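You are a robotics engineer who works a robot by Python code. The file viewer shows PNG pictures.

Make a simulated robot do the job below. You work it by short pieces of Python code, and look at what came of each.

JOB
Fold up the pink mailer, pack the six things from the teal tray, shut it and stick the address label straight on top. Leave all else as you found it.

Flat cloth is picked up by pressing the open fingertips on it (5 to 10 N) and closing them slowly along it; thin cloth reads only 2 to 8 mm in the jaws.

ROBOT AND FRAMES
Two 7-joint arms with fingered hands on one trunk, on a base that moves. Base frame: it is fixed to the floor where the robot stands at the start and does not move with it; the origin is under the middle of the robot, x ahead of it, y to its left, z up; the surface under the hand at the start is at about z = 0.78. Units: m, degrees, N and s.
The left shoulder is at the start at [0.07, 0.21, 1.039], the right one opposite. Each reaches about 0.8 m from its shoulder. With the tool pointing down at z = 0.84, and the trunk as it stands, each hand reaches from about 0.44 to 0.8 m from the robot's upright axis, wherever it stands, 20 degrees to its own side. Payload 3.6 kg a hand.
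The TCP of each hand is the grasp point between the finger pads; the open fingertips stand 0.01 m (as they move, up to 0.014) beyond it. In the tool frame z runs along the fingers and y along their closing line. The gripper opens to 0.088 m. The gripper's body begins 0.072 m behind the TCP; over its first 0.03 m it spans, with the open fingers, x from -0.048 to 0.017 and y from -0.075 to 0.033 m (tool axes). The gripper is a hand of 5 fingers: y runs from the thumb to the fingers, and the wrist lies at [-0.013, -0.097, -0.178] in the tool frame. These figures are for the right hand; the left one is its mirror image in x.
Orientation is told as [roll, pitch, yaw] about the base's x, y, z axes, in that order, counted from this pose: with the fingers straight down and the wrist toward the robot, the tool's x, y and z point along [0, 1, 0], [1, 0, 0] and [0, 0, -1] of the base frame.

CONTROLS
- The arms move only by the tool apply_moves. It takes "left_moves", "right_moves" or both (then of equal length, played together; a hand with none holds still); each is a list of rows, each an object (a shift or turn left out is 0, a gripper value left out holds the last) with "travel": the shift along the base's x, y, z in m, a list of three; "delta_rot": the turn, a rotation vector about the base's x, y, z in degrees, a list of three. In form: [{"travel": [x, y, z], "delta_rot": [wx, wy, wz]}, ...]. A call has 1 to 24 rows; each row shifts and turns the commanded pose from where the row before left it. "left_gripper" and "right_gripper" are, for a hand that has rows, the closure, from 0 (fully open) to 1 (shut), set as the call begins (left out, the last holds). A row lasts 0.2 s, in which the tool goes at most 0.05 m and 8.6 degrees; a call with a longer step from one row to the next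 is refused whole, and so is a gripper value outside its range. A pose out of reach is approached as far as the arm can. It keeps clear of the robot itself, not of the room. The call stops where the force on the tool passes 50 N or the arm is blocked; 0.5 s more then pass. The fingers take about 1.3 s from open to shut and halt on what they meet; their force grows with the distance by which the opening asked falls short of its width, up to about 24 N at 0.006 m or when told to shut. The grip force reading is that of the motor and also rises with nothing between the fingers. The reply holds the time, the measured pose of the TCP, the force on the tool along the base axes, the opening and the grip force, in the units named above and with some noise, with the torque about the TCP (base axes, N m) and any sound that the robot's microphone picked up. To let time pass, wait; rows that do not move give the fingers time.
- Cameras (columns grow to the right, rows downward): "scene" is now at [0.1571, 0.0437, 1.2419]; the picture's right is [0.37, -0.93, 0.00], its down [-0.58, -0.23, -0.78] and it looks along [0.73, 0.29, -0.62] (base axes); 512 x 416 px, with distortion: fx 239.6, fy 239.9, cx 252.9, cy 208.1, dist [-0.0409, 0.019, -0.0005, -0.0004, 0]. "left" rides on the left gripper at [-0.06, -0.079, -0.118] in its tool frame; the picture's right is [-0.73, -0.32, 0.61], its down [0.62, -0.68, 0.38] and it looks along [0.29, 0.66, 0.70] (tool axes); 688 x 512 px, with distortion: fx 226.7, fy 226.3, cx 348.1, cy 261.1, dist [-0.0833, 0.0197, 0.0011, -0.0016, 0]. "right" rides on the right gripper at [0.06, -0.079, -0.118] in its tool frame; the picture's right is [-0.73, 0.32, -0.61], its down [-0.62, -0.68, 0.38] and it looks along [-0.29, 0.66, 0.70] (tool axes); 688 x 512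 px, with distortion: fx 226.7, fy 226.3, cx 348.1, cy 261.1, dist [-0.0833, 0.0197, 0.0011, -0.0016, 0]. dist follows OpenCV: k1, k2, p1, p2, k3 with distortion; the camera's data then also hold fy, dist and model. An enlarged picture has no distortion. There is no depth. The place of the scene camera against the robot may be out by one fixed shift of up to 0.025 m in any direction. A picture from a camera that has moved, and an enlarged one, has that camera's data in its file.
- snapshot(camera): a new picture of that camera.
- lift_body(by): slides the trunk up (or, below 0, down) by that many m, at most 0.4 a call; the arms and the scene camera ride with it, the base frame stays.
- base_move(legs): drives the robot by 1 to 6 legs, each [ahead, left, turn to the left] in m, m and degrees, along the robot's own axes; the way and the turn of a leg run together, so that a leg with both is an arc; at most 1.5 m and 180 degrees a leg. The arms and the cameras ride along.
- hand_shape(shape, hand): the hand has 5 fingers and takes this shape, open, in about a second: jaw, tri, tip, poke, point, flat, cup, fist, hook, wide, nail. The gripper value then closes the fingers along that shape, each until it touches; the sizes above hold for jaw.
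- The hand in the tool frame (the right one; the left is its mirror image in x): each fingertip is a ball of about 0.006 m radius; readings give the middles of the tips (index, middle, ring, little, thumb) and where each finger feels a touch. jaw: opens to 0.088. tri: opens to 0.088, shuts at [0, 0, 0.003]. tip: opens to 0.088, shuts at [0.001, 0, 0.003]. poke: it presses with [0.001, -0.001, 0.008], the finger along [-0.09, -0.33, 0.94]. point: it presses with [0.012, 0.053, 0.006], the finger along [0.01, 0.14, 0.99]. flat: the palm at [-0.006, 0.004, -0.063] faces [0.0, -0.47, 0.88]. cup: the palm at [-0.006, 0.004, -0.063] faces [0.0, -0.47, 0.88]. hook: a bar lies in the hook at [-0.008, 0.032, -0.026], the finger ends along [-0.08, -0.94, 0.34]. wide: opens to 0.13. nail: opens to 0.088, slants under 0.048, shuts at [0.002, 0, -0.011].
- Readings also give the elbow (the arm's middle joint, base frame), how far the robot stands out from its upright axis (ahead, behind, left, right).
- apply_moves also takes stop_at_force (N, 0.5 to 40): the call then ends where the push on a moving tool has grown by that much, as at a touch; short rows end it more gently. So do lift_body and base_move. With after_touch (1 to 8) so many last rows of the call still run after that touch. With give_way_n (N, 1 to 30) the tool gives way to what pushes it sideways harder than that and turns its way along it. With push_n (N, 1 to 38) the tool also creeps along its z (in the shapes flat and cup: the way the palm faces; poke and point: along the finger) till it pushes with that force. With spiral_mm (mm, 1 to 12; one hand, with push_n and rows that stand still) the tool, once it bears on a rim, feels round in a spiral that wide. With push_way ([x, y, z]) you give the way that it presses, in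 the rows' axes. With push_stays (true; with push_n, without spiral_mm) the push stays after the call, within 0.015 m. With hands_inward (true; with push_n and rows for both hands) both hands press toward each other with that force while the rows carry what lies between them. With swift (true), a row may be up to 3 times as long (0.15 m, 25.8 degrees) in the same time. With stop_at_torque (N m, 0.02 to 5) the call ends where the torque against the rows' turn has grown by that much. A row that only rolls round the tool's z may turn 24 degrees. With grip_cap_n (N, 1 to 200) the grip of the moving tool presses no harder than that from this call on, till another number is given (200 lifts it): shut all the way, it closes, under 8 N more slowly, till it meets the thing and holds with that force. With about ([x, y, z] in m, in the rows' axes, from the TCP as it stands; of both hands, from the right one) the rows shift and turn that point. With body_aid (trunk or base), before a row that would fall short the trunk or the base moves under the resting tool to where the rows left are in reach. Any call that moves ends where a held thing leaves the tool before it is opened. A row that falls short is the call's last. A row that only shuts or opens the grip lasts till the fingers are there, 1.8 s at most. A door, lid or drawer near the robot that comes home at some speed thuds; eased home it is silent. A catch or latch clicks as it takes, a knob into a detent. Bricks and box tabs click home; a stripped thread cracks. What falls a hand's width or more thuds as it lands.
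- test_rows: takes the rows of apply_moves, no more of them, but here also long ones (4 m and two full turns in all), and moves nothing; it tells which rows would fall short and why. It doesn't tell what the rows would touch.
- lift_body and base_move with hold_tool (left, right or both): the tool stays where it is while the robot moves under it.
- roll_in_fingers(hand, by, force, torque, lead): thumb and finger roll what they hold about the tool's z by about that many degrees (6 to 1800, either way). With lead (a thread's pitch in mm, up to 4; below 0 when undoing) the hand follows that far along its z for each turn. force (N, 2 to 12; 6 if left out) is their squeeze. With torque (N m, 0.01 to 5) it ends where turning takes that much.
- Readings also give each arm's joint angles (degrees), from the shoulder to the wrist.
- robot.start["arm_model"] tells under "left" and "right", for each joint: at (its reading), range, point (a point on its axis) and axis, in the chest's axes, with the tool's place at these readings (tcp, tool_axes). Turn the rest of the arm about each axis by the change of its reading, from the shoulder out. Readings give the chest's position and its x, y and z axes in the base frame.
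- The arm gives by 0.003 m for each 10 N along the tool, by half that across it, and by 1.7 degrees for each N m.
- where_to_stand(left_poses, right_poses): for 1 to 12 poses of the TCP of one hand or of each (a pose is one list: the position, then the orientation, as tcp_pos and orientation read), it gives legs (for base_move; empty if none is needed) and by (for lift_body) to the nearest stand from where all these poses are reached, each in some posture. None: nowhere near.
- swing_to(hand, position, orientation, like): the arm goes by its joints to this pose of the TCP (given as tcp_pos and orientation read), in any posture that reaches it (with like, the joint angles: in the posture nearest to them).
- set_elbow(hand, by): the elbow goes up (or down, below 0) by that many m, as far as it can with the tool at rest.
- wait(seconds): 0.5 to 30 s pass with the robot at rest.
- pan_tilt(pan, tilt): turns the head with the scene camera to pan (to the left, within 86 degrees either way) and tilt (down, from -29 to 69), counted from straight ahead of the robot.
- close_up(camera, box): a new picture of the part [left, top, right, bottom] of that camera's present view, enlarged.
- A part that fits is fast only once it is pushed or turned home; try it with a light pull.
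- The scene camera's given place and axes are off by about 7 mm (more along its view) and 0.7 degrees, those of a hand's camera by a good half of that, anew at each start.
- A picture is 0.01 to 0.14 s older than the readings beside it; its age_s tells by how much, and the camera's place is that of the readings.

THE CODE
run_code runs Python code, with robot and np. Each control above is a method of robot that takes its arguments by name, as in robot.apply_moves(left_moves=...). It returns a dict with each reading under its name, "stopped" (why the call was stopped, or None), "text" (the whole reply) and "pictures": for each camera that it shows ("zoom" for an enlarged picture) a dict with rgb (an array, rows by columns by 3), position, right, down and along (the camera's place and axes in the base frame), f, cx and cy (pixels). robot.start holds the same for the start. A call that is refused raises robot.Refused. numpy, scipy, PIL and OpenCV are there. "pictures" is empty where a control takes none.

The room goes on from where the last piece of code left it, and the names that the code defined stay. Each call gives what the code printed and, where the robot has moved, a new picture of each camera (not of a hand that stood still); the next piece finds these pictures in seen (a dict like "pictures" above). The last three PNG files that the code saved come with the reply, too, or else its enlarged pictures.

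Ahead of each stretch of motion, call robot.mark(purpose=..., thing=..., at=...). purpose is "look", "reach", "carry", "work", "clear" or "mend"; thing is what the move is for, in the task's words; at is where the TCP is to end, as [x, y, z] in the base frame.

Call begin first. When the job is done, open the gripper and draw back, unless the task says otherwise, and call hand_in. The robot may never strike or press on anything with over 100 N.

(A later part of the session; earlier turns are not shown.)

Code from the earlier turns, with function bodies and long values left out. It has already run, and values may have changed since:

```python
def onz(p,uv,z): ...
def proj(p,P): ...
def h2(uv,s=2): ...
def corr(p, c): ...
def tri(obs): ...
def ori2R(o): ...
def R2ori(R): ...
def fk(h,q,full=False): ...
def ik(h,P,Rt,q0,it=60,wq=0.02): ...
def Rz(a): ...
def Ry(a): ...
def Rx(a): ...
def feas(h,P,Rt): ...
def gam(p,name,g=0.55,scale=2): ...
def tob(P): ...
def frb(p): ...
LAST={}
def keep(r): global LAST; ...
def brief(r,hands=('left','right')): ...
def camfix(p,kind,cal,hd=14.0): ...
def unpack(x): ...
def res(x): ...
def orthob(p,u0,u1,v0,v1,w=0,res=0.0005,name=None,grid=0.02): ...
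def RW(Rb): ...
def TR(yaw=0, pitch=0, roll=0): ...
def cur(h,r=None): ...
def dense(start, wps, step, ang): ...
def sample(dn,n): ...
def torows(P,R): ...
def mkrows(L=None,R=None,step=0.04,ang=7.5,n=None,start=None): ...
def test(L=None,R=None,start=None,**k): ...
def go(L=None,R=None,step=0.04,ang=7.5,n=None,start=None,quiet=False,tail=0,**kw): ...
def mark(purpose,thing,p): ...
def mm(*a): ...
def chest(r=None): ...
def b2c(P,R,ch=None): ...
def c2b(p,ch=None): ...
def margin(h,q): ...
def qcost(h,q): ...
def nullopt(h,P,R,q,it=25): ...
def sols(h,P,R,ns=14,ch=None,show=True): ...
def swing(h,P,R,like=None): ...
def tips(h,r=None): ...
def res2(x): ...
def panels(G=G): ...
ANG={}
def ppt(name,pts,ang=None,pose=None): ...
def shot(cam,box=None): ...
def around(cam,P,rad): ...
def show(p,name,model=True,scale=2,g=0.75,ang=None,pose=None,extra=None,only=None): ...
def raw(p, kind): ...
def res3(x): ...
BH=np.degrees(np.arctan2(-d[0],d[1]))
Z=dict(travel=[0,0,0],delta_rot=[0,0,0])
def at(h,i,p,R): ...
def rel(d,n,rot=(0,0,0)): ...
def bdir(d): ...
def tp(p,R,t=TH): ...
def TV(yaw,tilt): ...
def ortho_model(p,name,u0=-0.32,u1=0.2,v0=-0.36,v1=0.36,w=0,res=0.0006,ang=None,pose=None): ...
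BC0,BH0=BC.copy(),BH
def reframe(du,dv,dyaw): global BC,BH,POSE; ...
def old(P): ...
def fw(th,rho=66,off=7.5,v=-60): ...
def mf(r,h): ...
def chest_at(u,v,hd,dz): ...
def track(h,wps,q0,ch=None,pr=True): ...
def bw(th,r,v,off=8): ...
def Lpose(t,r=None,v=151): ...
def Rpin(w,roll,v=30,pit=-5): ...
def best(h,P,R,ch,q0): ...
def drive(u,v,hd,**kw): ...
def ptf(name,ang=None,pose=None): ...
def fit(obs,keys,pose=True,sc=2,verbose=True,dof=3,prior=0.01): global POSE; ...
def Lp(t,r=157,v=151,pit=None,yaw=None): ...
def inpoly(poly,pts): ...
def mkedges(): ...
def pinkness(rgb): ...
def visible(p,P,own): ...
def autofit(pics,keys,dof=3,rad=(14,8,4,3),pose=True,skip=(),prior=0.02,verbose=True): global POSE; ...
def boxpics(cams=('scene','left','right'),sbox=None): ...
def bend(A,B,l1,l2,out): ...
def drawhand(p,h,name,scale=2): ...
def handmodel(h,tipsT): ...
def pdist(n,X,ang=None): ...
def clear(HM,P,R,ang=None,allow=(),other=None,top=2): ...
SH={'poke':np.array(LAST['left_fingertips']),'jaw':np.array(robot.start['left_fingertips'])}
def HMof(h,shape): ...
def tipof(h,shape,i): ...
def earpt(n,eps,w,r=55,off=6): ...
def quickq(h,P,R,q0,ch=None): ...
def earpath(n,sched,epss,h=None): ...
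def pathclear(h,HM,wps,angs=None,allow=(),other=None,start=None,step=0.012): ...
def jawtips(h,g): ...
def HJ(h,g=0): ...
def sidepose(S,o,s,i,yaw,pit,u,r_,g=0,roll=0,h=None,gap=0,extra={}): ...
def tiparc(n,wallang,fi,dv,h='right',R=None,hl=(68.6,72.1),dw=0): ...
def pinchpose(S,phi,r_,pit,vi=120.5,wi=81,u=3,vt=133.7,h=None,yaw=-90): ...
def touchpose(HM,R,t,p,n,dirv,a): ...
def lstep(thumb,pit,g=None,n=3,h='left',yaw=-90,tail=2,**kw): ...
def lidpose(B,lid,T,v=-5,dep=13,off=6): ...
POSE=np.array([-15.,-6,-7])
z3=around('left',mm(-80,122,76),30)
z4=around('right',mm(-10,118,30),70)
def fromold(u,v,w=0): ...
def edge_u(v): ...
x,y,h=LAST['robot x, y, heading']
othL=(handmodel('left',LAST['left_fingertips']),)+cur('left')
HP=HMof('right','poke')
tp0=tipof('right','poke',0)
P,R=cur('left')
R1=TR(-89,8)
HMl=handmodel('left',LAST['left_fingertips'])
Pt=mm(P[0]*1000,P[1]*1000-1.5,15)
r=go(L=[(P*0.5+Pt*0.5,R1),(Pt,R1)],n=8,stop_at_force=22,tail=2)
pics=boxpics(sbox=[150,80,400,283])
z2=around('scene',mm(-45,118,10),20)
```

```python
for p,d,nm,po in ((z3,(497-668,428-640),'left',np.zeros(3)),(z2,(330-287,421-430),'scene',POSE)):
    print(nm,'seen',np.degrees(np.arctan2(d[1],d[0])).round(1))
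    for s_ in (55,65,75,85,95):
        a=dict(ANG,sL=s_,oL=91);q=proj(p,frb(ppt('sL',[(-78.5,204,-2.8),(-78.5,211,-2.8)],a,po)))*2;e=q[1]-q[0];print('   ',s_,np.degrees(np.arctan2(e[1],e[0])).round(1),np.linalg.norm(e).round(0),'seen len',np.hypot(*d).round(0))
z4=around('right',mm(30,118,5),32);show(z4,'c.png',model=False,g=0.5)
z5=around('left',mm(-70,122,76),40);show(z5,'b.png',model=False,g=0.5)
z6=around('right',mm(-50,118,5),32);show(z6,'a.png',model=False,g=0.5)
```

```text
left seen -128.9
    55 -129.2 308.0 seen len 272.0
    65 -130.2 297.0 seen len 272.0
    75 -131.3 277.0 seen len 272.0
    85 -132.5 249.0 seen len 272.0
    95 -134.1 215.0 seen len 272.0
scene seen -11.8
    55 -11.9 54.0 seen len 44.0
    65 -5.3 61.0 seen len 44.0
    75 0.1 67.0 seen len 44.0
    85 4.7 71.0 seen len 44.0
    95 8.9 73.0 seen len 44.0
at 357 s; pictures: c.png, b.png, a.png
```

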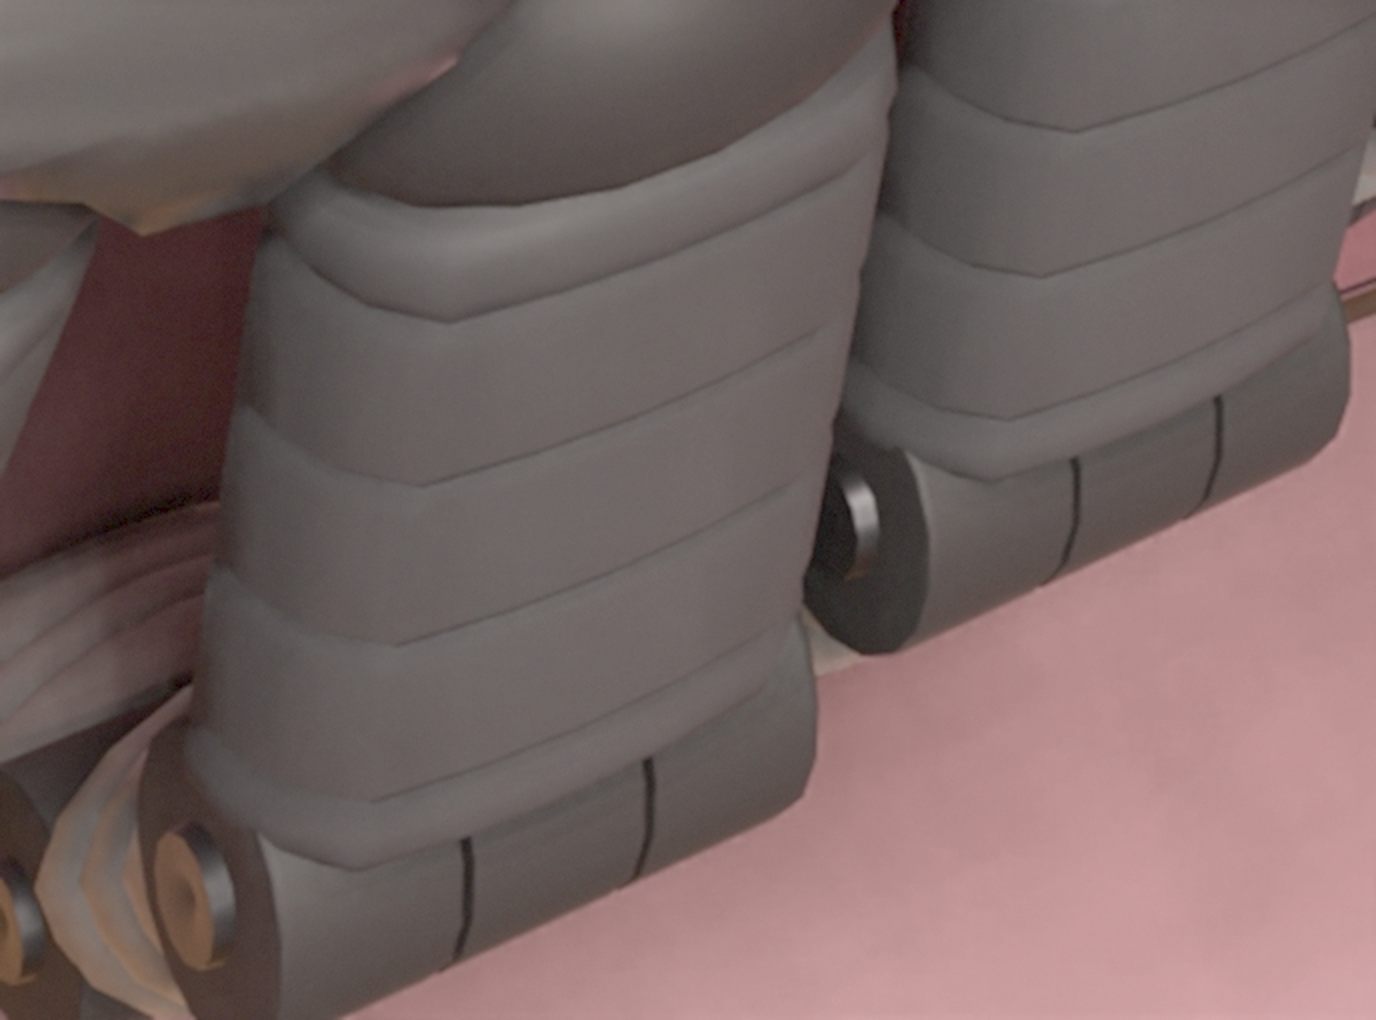

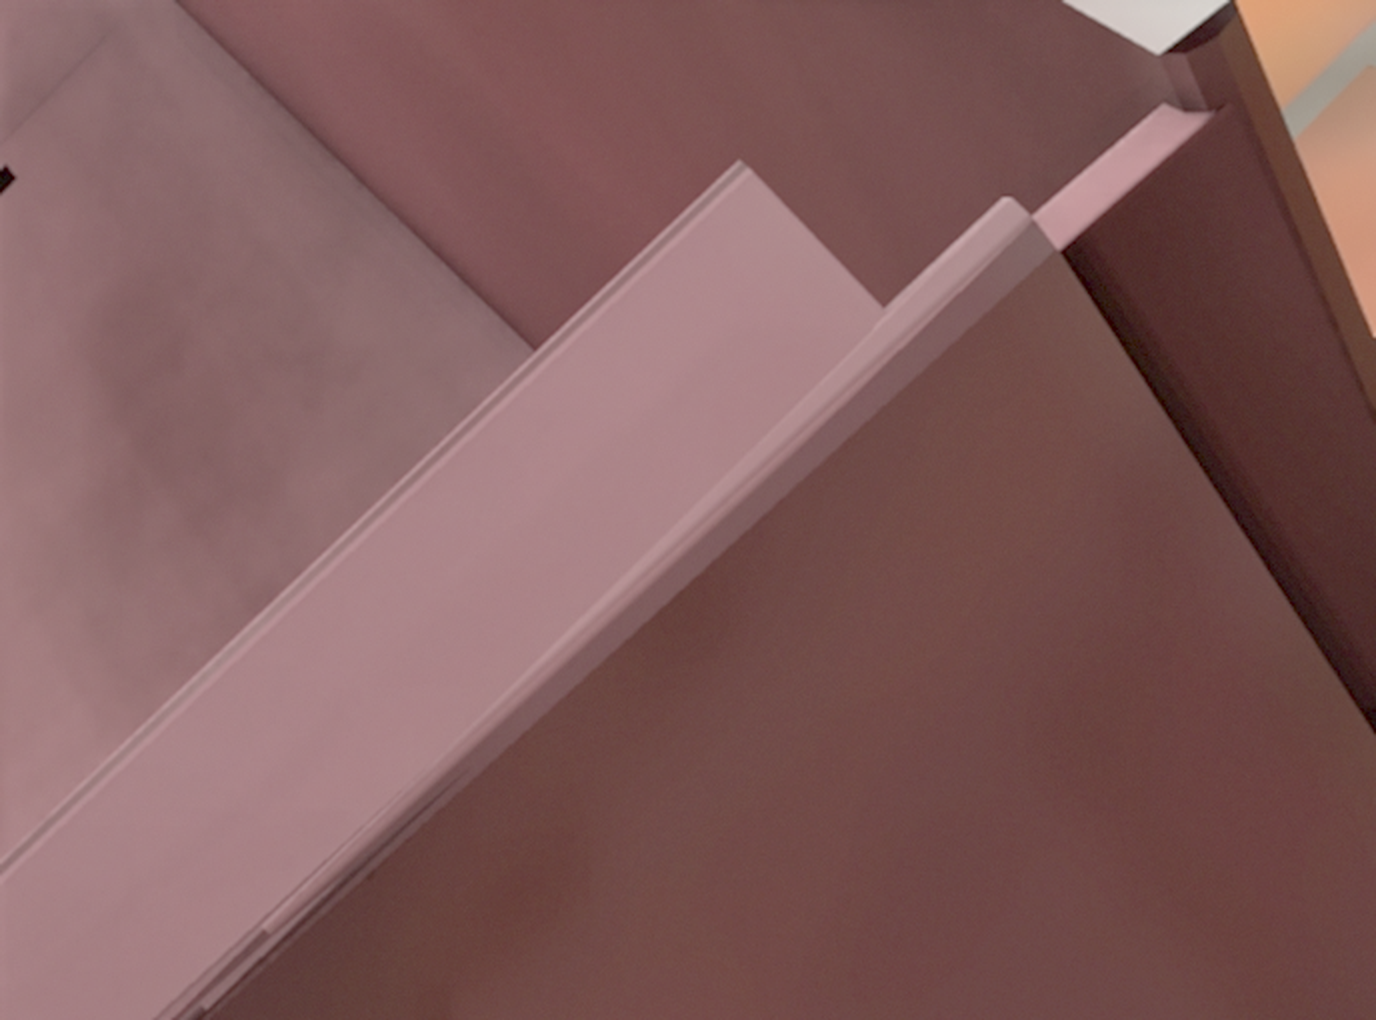

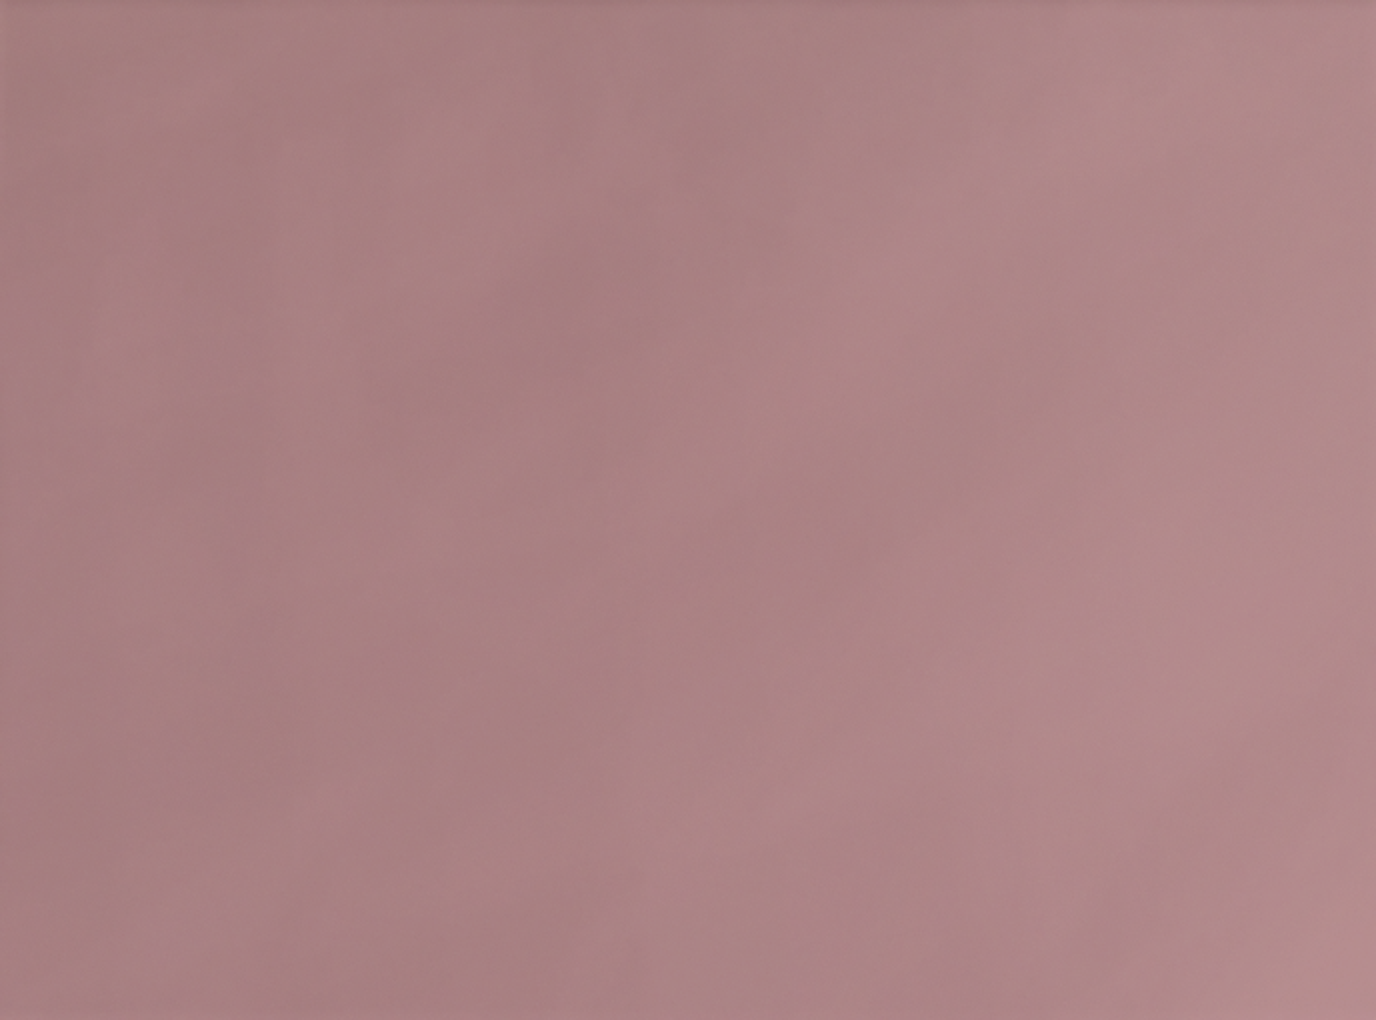

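```python
reframe(*POSE[:3]);ANG.update(sL=55,iL=125,F=84,B=88.7)
othL=(handmodel('left',LAST['left_fingertips']),)+cur('left')
P,R=cur('right')
Rp=TR(50,30)
Pa=touchpose(HP,Rp,tp0,mm(-88,92,64),'F',(1,0,0),dict(ANG,F=84));Pb=touchpose(HP,Rp,tp0,mm(-88,92,64),'F',(1,0,0),dict(ANG,F=90))
W=[(P+mm(20,2,8),R),(P+mm(24,2,32),R),(P+mm(-25,5,35),R),(mm(-85,30,220),TR(38,30)),(Pa+mm(-16,-6,40),Rp),(Pa+mm(-5,0,0),Rp)]
print(Pa*1000,Pb*1000,pathclear('right',HP,W[2:],start=W[1],other=othL,angs=dict(ANG,lid=0)),clear(HP,Pb,Rp,dict(ANG,F=90),top=3,other=othL))
test(R=W+[(Pb,Rp)])
mark('reach','front wall of the pink mailer',Pa)
r=go(R=[W[0]+(0.5,),W[1]+(0.6,)]+W[2:5]+[W[5]+(0.6,)],step=0.04,ang=7)
pics=boxpics(sbox=[150,80,400,283]);ANG.update(lid=1)
autofit(pics,['F','B','lid','T','oL','fL','fR'],3,prior=0.05,skip=('sL','iL'))
show(pics[0],'a.png');show(pics[2],'b.png',model=False)
```

```text
[-95.6542975   89.17138489  65.92487113] [-88.6542975   89.17138489  65.92487113] [((5, 't0', 'F'), (np.float64(-101.0), np.float64(89.0), np.float64(66.0))), ((7, 't0', 'F'), (np.float64(-104.0), np.float64(87.0), np.float64(77.0))), ((7, 't0', 'T'), (np.float64(84.0), np.float64(14.0), np.float64(328.0)))] [(0, 't0', 'F'), (22, 't0', 'iL'), (23, 'f0', 'sL')]
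every row is in reach
right fingertips at the last pose, as now bent (base frame): [[0.12, 0.634, 0.847], [0.117, 0.607, 0.882], [0.126, 0.596, 0.886], [0.134, 0.588, 0.89], [0.107, 0.615, 0.878]]
t 360.1 stopped: None base [-0.2095, 0.4237, 18.6]
  right uvw [-100.9   86.7   67.3] ori [0.2, -30.1, 62.1] F [-0.4 -0.4  0. ] open 0.0001 grip 0.2 q [36.6, 27.6, -93.6, 115.2, -27.9, -49.4, 74.7]
    left_touch : [[-0.0076, 0.0058, 0.0019], [0.0094, 0.0065, 0.001], [0.0233, 0.007, -0.0008], [0.0406, 0.014, -0.0528], [-0.0002, -0.0029, 0.0011]]
    right joints allow a turn about the tool's z of : [80.0, -160.0]
pose [0.7 1.3 0.3] {'F': (83.4, 57), 'B': (89.4, 1), 'lid': (2.3, 9), 'T': (5.2, 74), 'oL': (93.3, 32), 'fL': (6.1, 58), 'fR': (1.3, 68)} med px 0.83 n 531
at 360 s; pictures: scene, right, a.png, b.png
```

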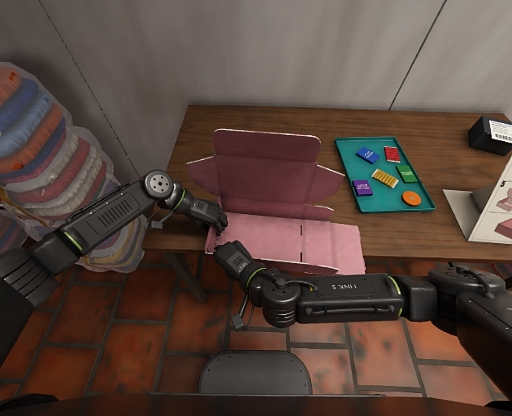

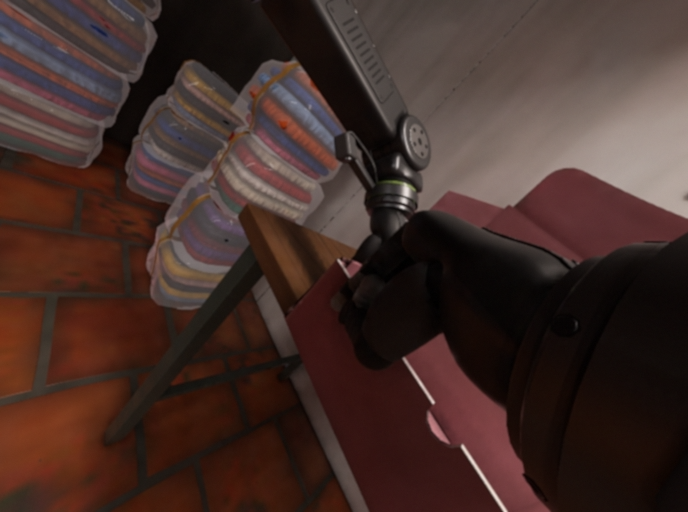

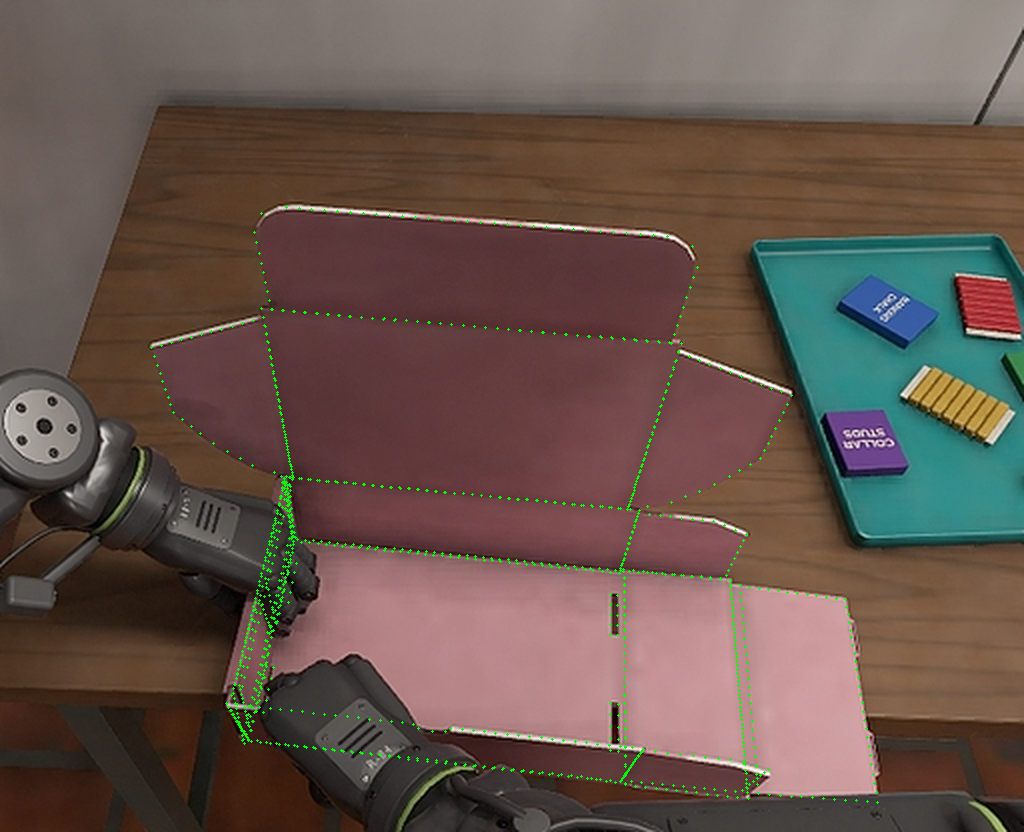

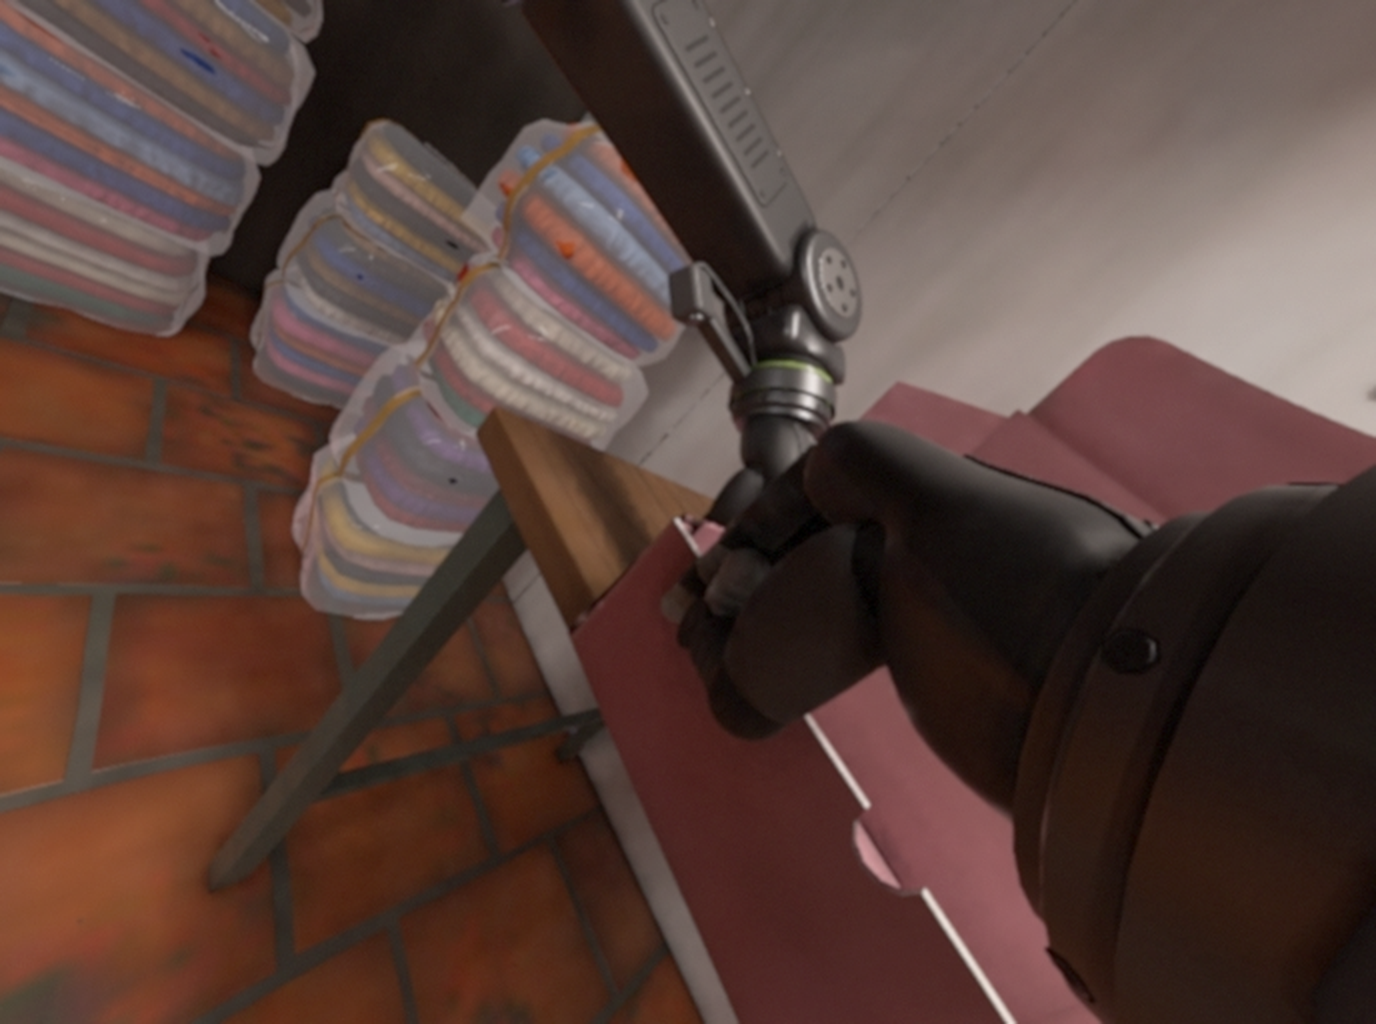

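```python
POSE=np.zeros(3);ANG['oL']=91
mark('work','front wall of the pink mailer',Pb)
r=robot.apply_moves(left_moves=rel((0,-0.5,-1),1)+[Z]*2,grip_cap_n=7);brief(r,['left'])
P,R=cur('right')
r=go(R=[(mm(Pb[0]*1000+2.5,P[1]*1000+1,P[2]*1000),R)],n=4,stop_at_force=7,tail=2);print(mf(r,'left'),r['left_opening'],r['left_finger_force'])
pics=boxpics(sbox=[150,80,400,283]);ANG.update(F=88)
autofit(pics,['F','B','lid','T','fL','fR'],3,prior=0.05,skip=('sL','iL'))
z5=around('left',mm(-70,122,76),50);show(z5,'b.png',model=False,g=0.5)
```

```text
t 361.1 stopped: None base [-0.2095, 0.4237, 18.6]
  left uvw [ -1.7 125.1  26. ] ori [0.5, -7.9, -77.3] F [-0.1 -0.3  5.9] open 0.0113 grip 6.9 q [38.0, 37.5, -56.2, 80.7, 95.7, -63.3, -76.0]
    left_mean force : [-1.67, 0.29, 5.52]
    left_touch : [[-0.0061, 0.0062, 0.0031], [0.0092, 0.0062, 0.0015], [0.0222, 0.0057, -0.0005], [0.036, 0.0078, -0.0108], [0.0005, -0.003, 0.0015]]
    right_mean force : [-0.03, -0.27, -0.12]
    left joints allow a turn about the tool's z of : [110.0, -110.0]
t 362.5 stopped: None base [-0.2095, 0.4237, 18.6]
  right uvw [-87.   89.7  66.4] ori [0.3, -29.9, 62.2] F [-4.2 -0.7 -1.2] open 0.0001 grip 0.0 q [37.8, 27.2, -92.7, 113.4, -26.1, -47.6, 74.5]
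    left_mean force : [2.83, 1.22, 3.53]
    left_touch : [[-0.0053, 0.0062, 0.0024], [0.0093, 0.0059, 0.0006], [0.0228, 0.0064, 0.0], None, [0.0028, -0.0032, 0.0021]]
    right_mean force : [-3.9, -1.97, -0.23]
    right_touch : [[-0.0014, 0.0023, 0.0011], None, None, None, None]
    right joints allow a turn about the tool's z of : [80.0, -160.0]
[3.02 0.6  3.53] 0.0111 7.6
pose [8.2 1.  1.8] {'F': (83.1, 50), 'B': (89.6, 0), 'lid': (1.8, 10), 'T': (5.5, 71), 'fL': (6.9, 59), 'fR': (0.8, 68)} med px 0.69 n 499
at 363 s; pictures: scene, right, b.png
```

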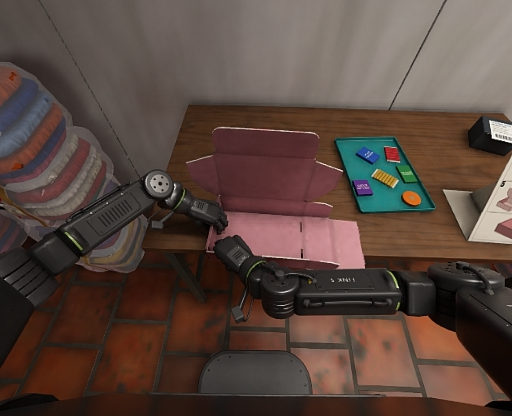

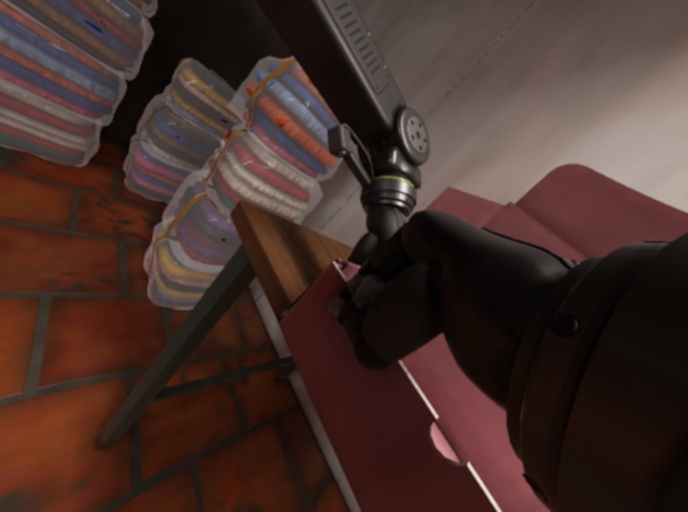

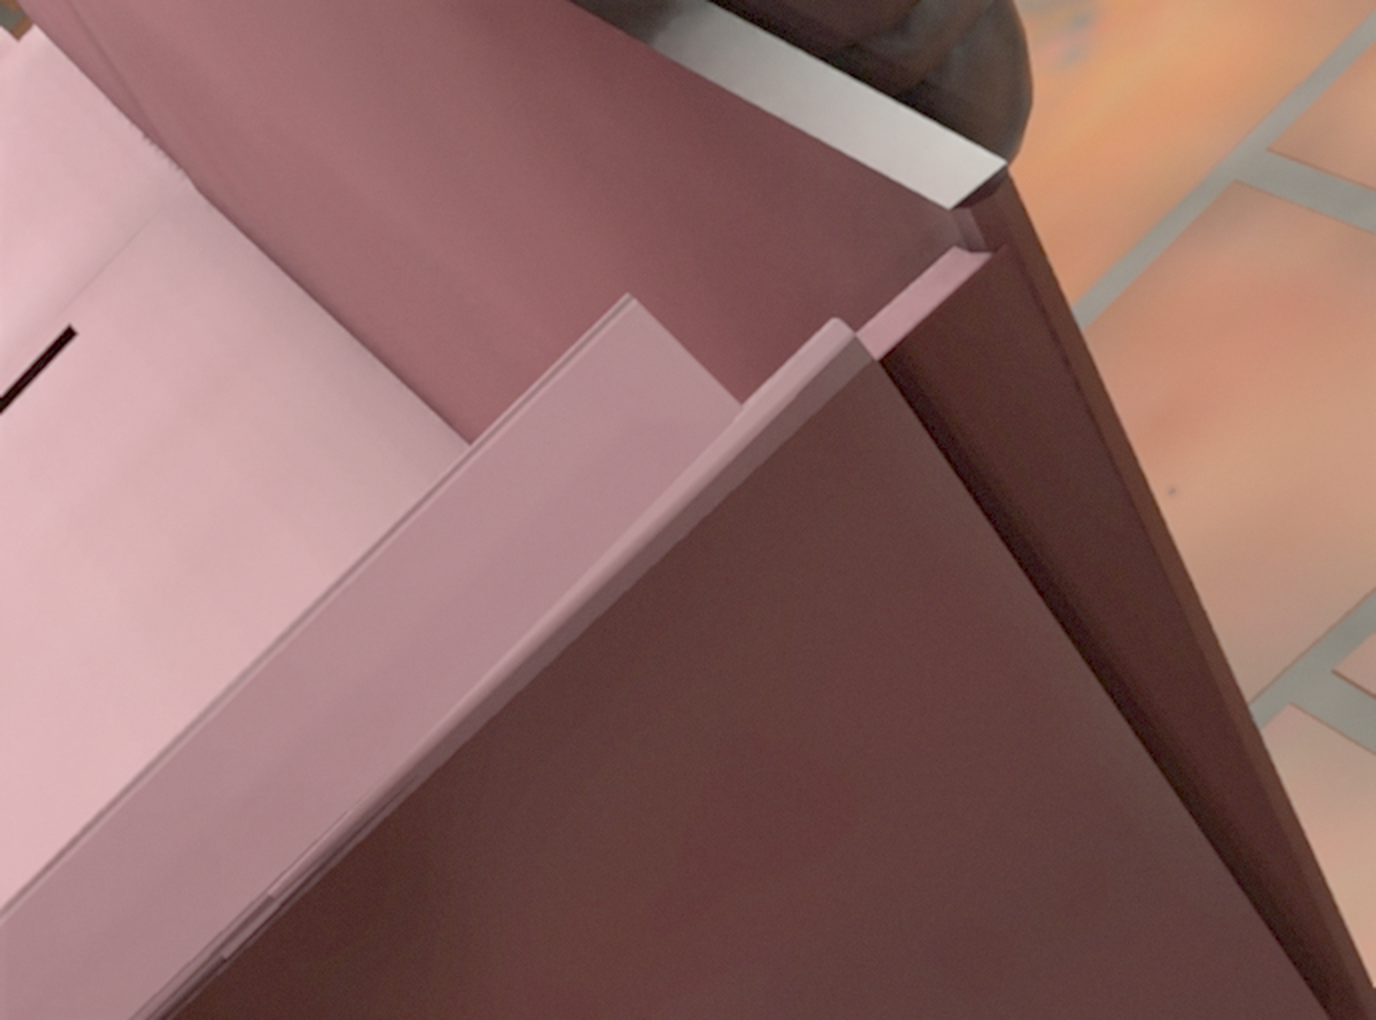

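```python
reframe(*POSE[:3]);ANG.update(F=83.5,B=89.5)
print('edge u at v=122,0,-122,-270',[round(edge_u(v)) for v in (122,0,-122,-270)])
Pl,Rl=cur('left');P,R=cur('right');print(Pl*1000,P*1000)
othL=(handmodel('left',LAST['left_fingertips']),Pl,Rl)
for yaw,pit,roll in ((45,19,0),(45,19,-5),(45,19,5),(35,22,0),(55,19,0)):
    Rq=TR(yaw,pit,roll);Pq,_=tp(mm(-58,121.5,87),Rq,tp0);print(yaw,pit,roll,(Rq@np.array([-.09,-.33,.94])).round(2),clear(HP,Pq,Rq,allow=[('t0','sL'),('t0','iL'),('t0','oL'),('t0','eFL')],other=othL,top=2))
Rq=TR(45,19,0);Pq,_=tp(mm(-58+12,121.5,96),Rq,tp0)
W=[(P+mm(-4,2,10),R),(P+mm(2,10,32),Rq),(Pq+mm(-8,-3,5),Rq),(Pq,Rq)]
test(R=W)
mark('reach','top of the left side wall',Pq)
r=go(L=[(Pl+mm(12,0,1),TR(-90,7))],R=W,n=6,tail=1)
pics=boxpics(sbox=[150,80,400,283]);POSE=np.array([12.,0,0])
autofit(pics,['F','B','lid','T','fL','fR'],3,prior=0.05,skip=('sL','iL'))
z5=around('left',mm(-50,122,82),60);show(z5,'b.png',g=0.5,only=['sL','oL','F'],extra=tips('right')[:1])
z4=around('right',mm(-50,122,82),50);show(z4,'c.png',g=0.5,only=['sL','oL','F'],extra=tips('right')[:1])
```

```text
edge u at v=122,0,-122,-270 [-50, -44, -39, -32]
[ -4.10046783 123.41538769  24.9607356 ] [-92.23519255  91.71869546  66.3607356 ]
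45 19 0 [ 0.06 -0.07 -1.  ] [(16, 'f0', 'iL'), (16, 'f0', 'sL')]
45 19 -5 [ 0.11 -0.13 -0.99] [(16, 'f4', 'iL'), (16, 'f4', 'sL')]
45 19 5 [ 0.   -0.01 -1.  ] [(16, 'f0', 'iL'), (16, 'f0', 'sL')]
35 22 0 [ 0.09 -0.05 -1.  ] [(14, 'f4', 'iL'), (14, 'f4', 'sL')]
55 19 0 [ 0.07 -0.06 -1.  ] [(16, 'f0', 'iL'), (16, 'f0', 'sL')]
every row is in reach
right fingertips at the last pose, as now bent (base frame): [[0.156, 0.669, 0.879], [0.159, 0.652, 0.918], [0.168, 0.641, 0.922], [0.176, 0.633, 0.928], [0.149, 0.66, 0.913]]
t 364.6 stopped: None base [-0.2095, 0.4237, 18.6]
  left uvw [  6.3 125.1  25. ] ori [-0.1, -6.9, -76.0] F [-0.7 -1.2  3.7] open 0.0113 grip 7.3 q [39.6, 35.9, -56.6, 78.0, 94.8, -63.9, -74.8]
  right uvw [-46.  118.6 100.7] ori [-0.2, -19.2, 58.7] F [-0.6  0.1 -0.2] open 0.0001 grip 0.1 q [49.8, 18.6, -89.7, 109.3, 1.2, -58.2, 64.2]
    left_touch : [[-0.0053, 0.0068, 0.0015], [0.0082, 0.0064, 0.0016], [0.0229, 0.0059, 0.0006], [0.0364, 0.0086, -0.0098], [0.0013, -0.0035, 0.0018]]
    left joints allow a turn about the tool's z of : [100.0, -70.0]
    right joints allow a turn about the tool's z of : [30.0, -150.0]
pose [11.5  1.4  0.6] {'F': (83.1, 45), 'B': (90.3, 1), 'lid': (0.3, 10), 'T': (6.1, 72), 'fL': (7.2, 54), 'fR': (1.3, 67)} med px 0.71 n 408
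at 365 s; pictures: scene, right, left, b.png, c.png
```

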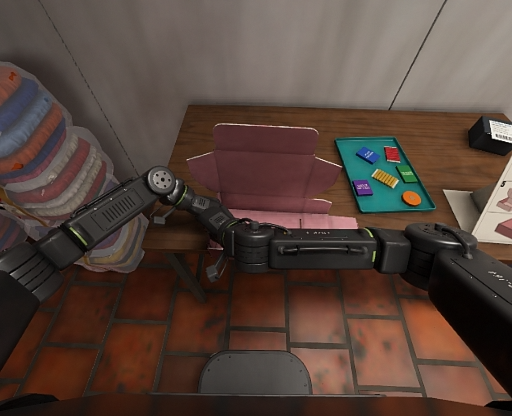

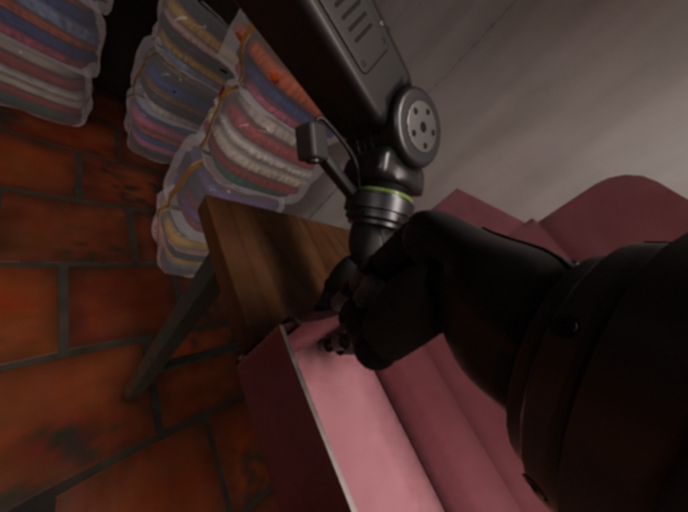

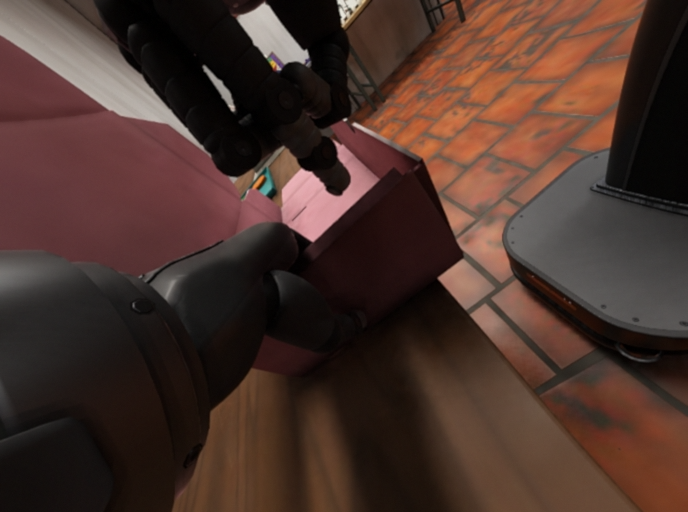

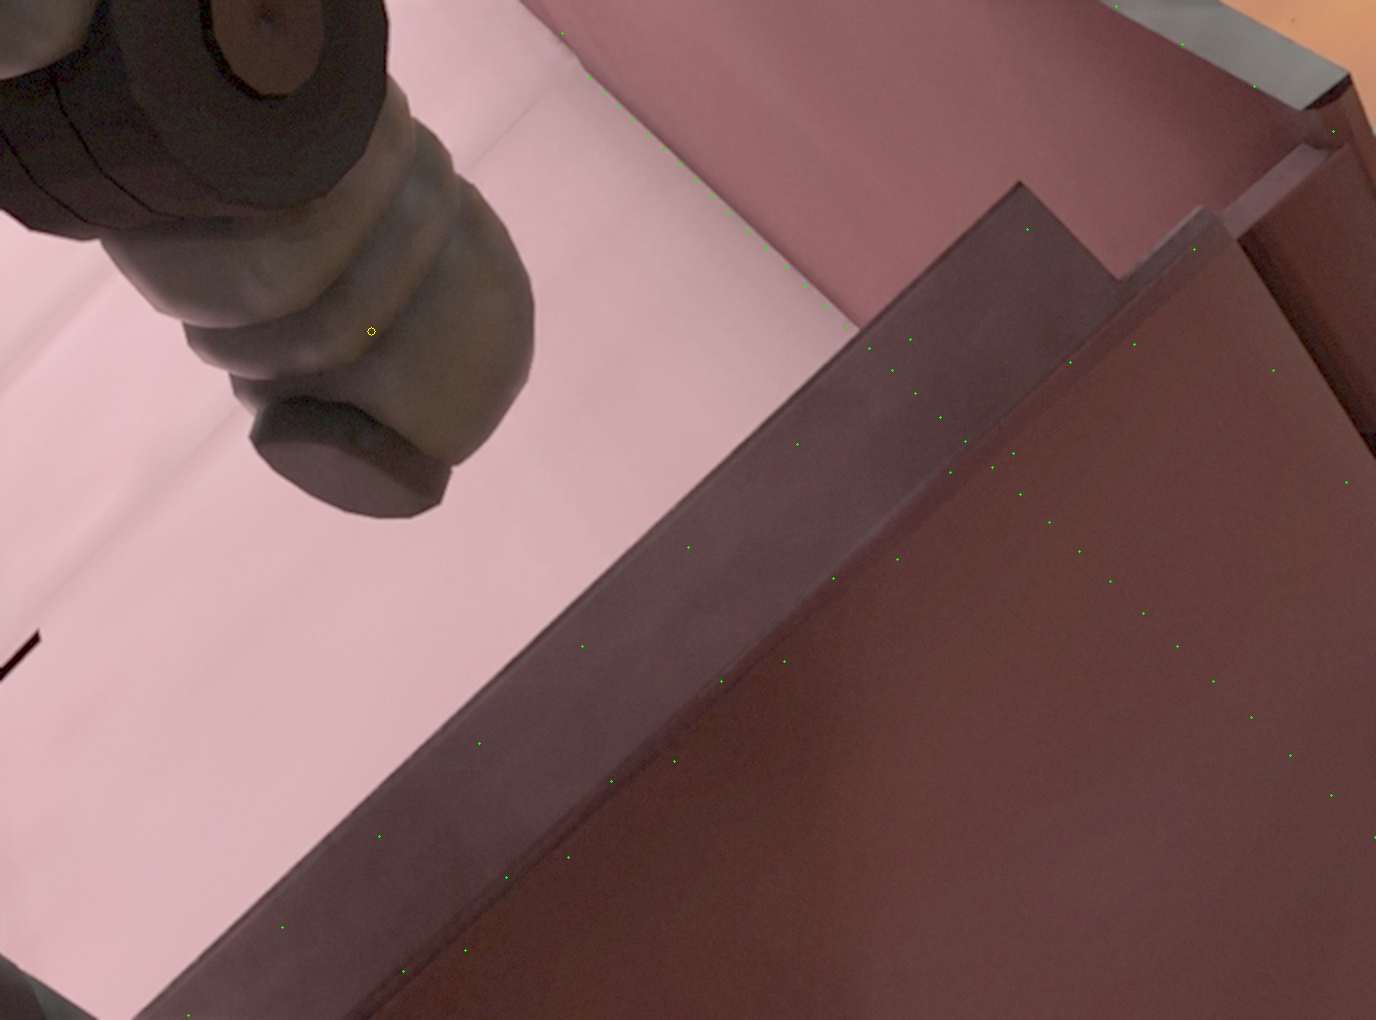

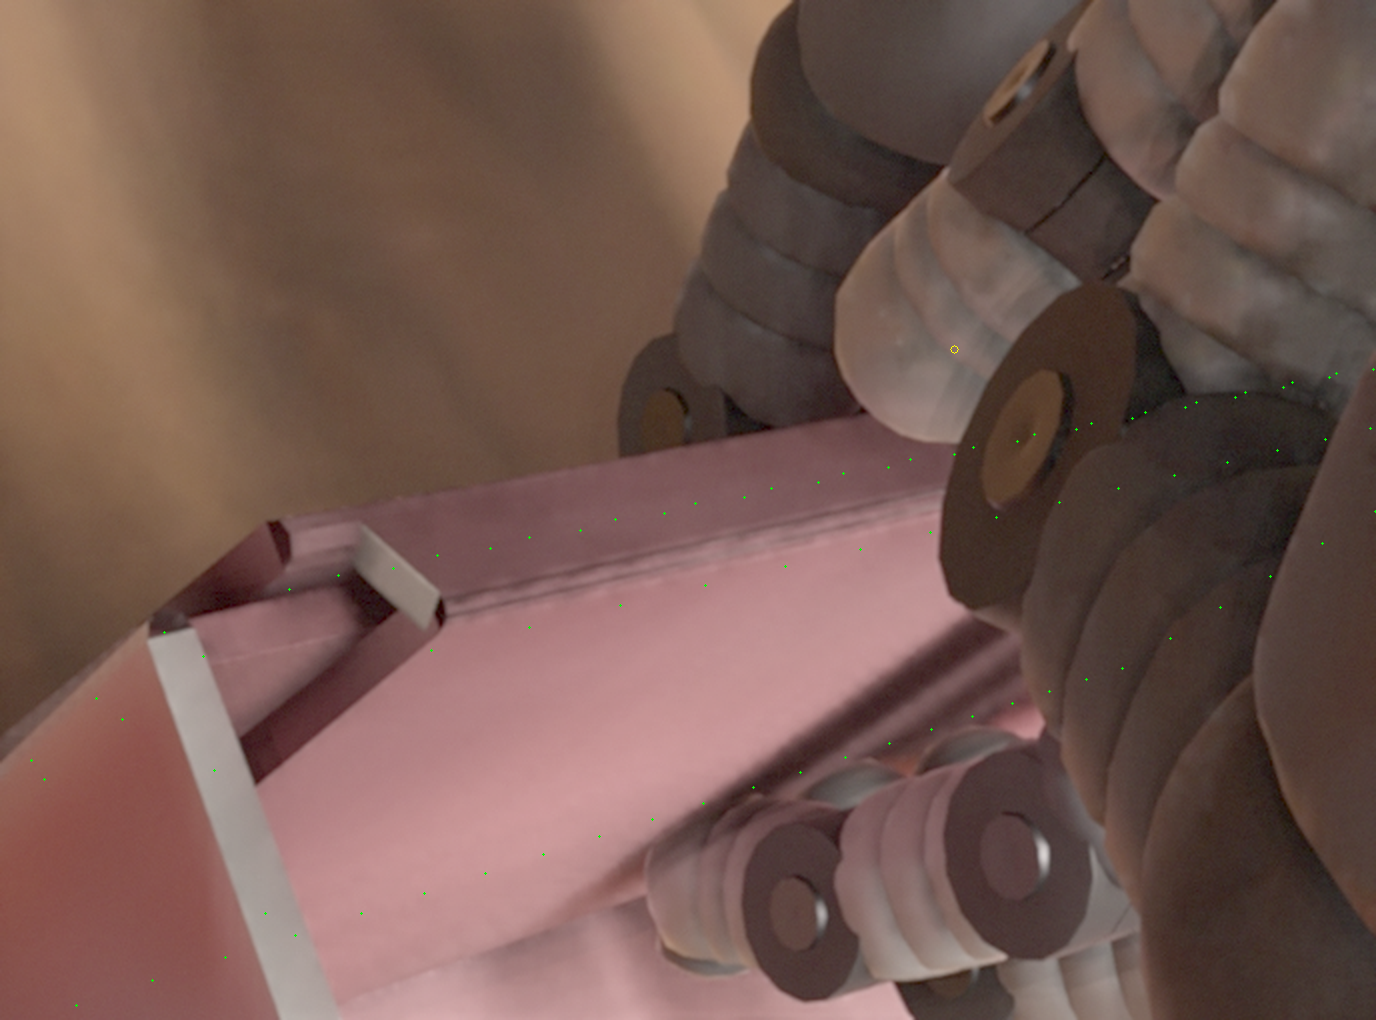

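```python
reframe(*POSE[:3])
X,e=tri([(z5,h2((1020,182))),(z4,h2((441,600)))]);rg=tob(X)*1000;print('ridge',rg.round(1),e)
X,e=tri([(z5,h2((1203,207))),(z4,h2((277,524)))]);print('outer top',(tob(X)*1000).round(1),e)
print((tips('right')[0]*1000).round(1),'edge',edge_u(122))
P,R=cur('right');t=tips('right')[0]
vt=rg[1]+1.0
Pt=P+mm(-55,vt,0)-t*[1,1,0]
mark('work','top of the left side wall',Pt+mm(0,0,-22))
r=go(R=[(Pt+mm(0,0,-6),R)],n=1,quiet=True)
r=robot.apply_moves(right_moves=rel((0,0,-20),8)+[Z]*2,stop_at_force=28);brief(r)
print((tips('right')[0]*1000).round(1))
z5=around('left',mm(-60,122,82),60);show(z5,'b.png',g=0.5,model=False)
z4=around('right',mm(-60,122,82),50);show(z4,'c.png',g=0.5,model=False)
```

```text
ridge [-79.2 119.5  82.1] [np.float64(0.1), np.float64(0.1)]
outer top [-83.4 125.6  79. ] [np.float64(0.4), np.float64(0.4)]
[-56.5 121.2  98. ] edge -60.02973904021424
t 368.1 stopped: None base [-0.2095, 0.4237, 18.6]
  left uvw [ -2.8 122.5  24.3] ori [-0.2, -7.1, -76.0] F [-1.2 -2.8  2.1] open 0.0113 grip 6.6 q [39.7, 35.7, -56.5, 77.9, 94.8, -63.8, -74.7]
  right uvw [-55.5 118.9  72.7] ori [-0.2, -19.2, 58.8] F [0.1 3.5 0.6] open 0.0001 grip 0.0 q [47.7, 18.3, -91.0, 105.2, -2.3, -54.4, 65.8]
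    left_mean force : [-0.04, -2.79, 2.05]
    left_touch : [[-0.006, 0.0094, 0.0045], [0.0082, 0.0071, 0.0021], [0.0236, 0.0057, 0.0011], [0.0351, 0.005, -0.0112], [0.0008, -0.0005, 0.0012]]
    right_mean force : [-1.1, 3.87, 3.73]
    right_touch : [[-0.0013, -0.0025, -0.0005], None, None, None, None]
    right joints allow a turn about the tool's z of : [50.0, -150.0]
[-56.3 121.1  69.8]
at 368 s; pictures: scene, right, b.png, c.png
```

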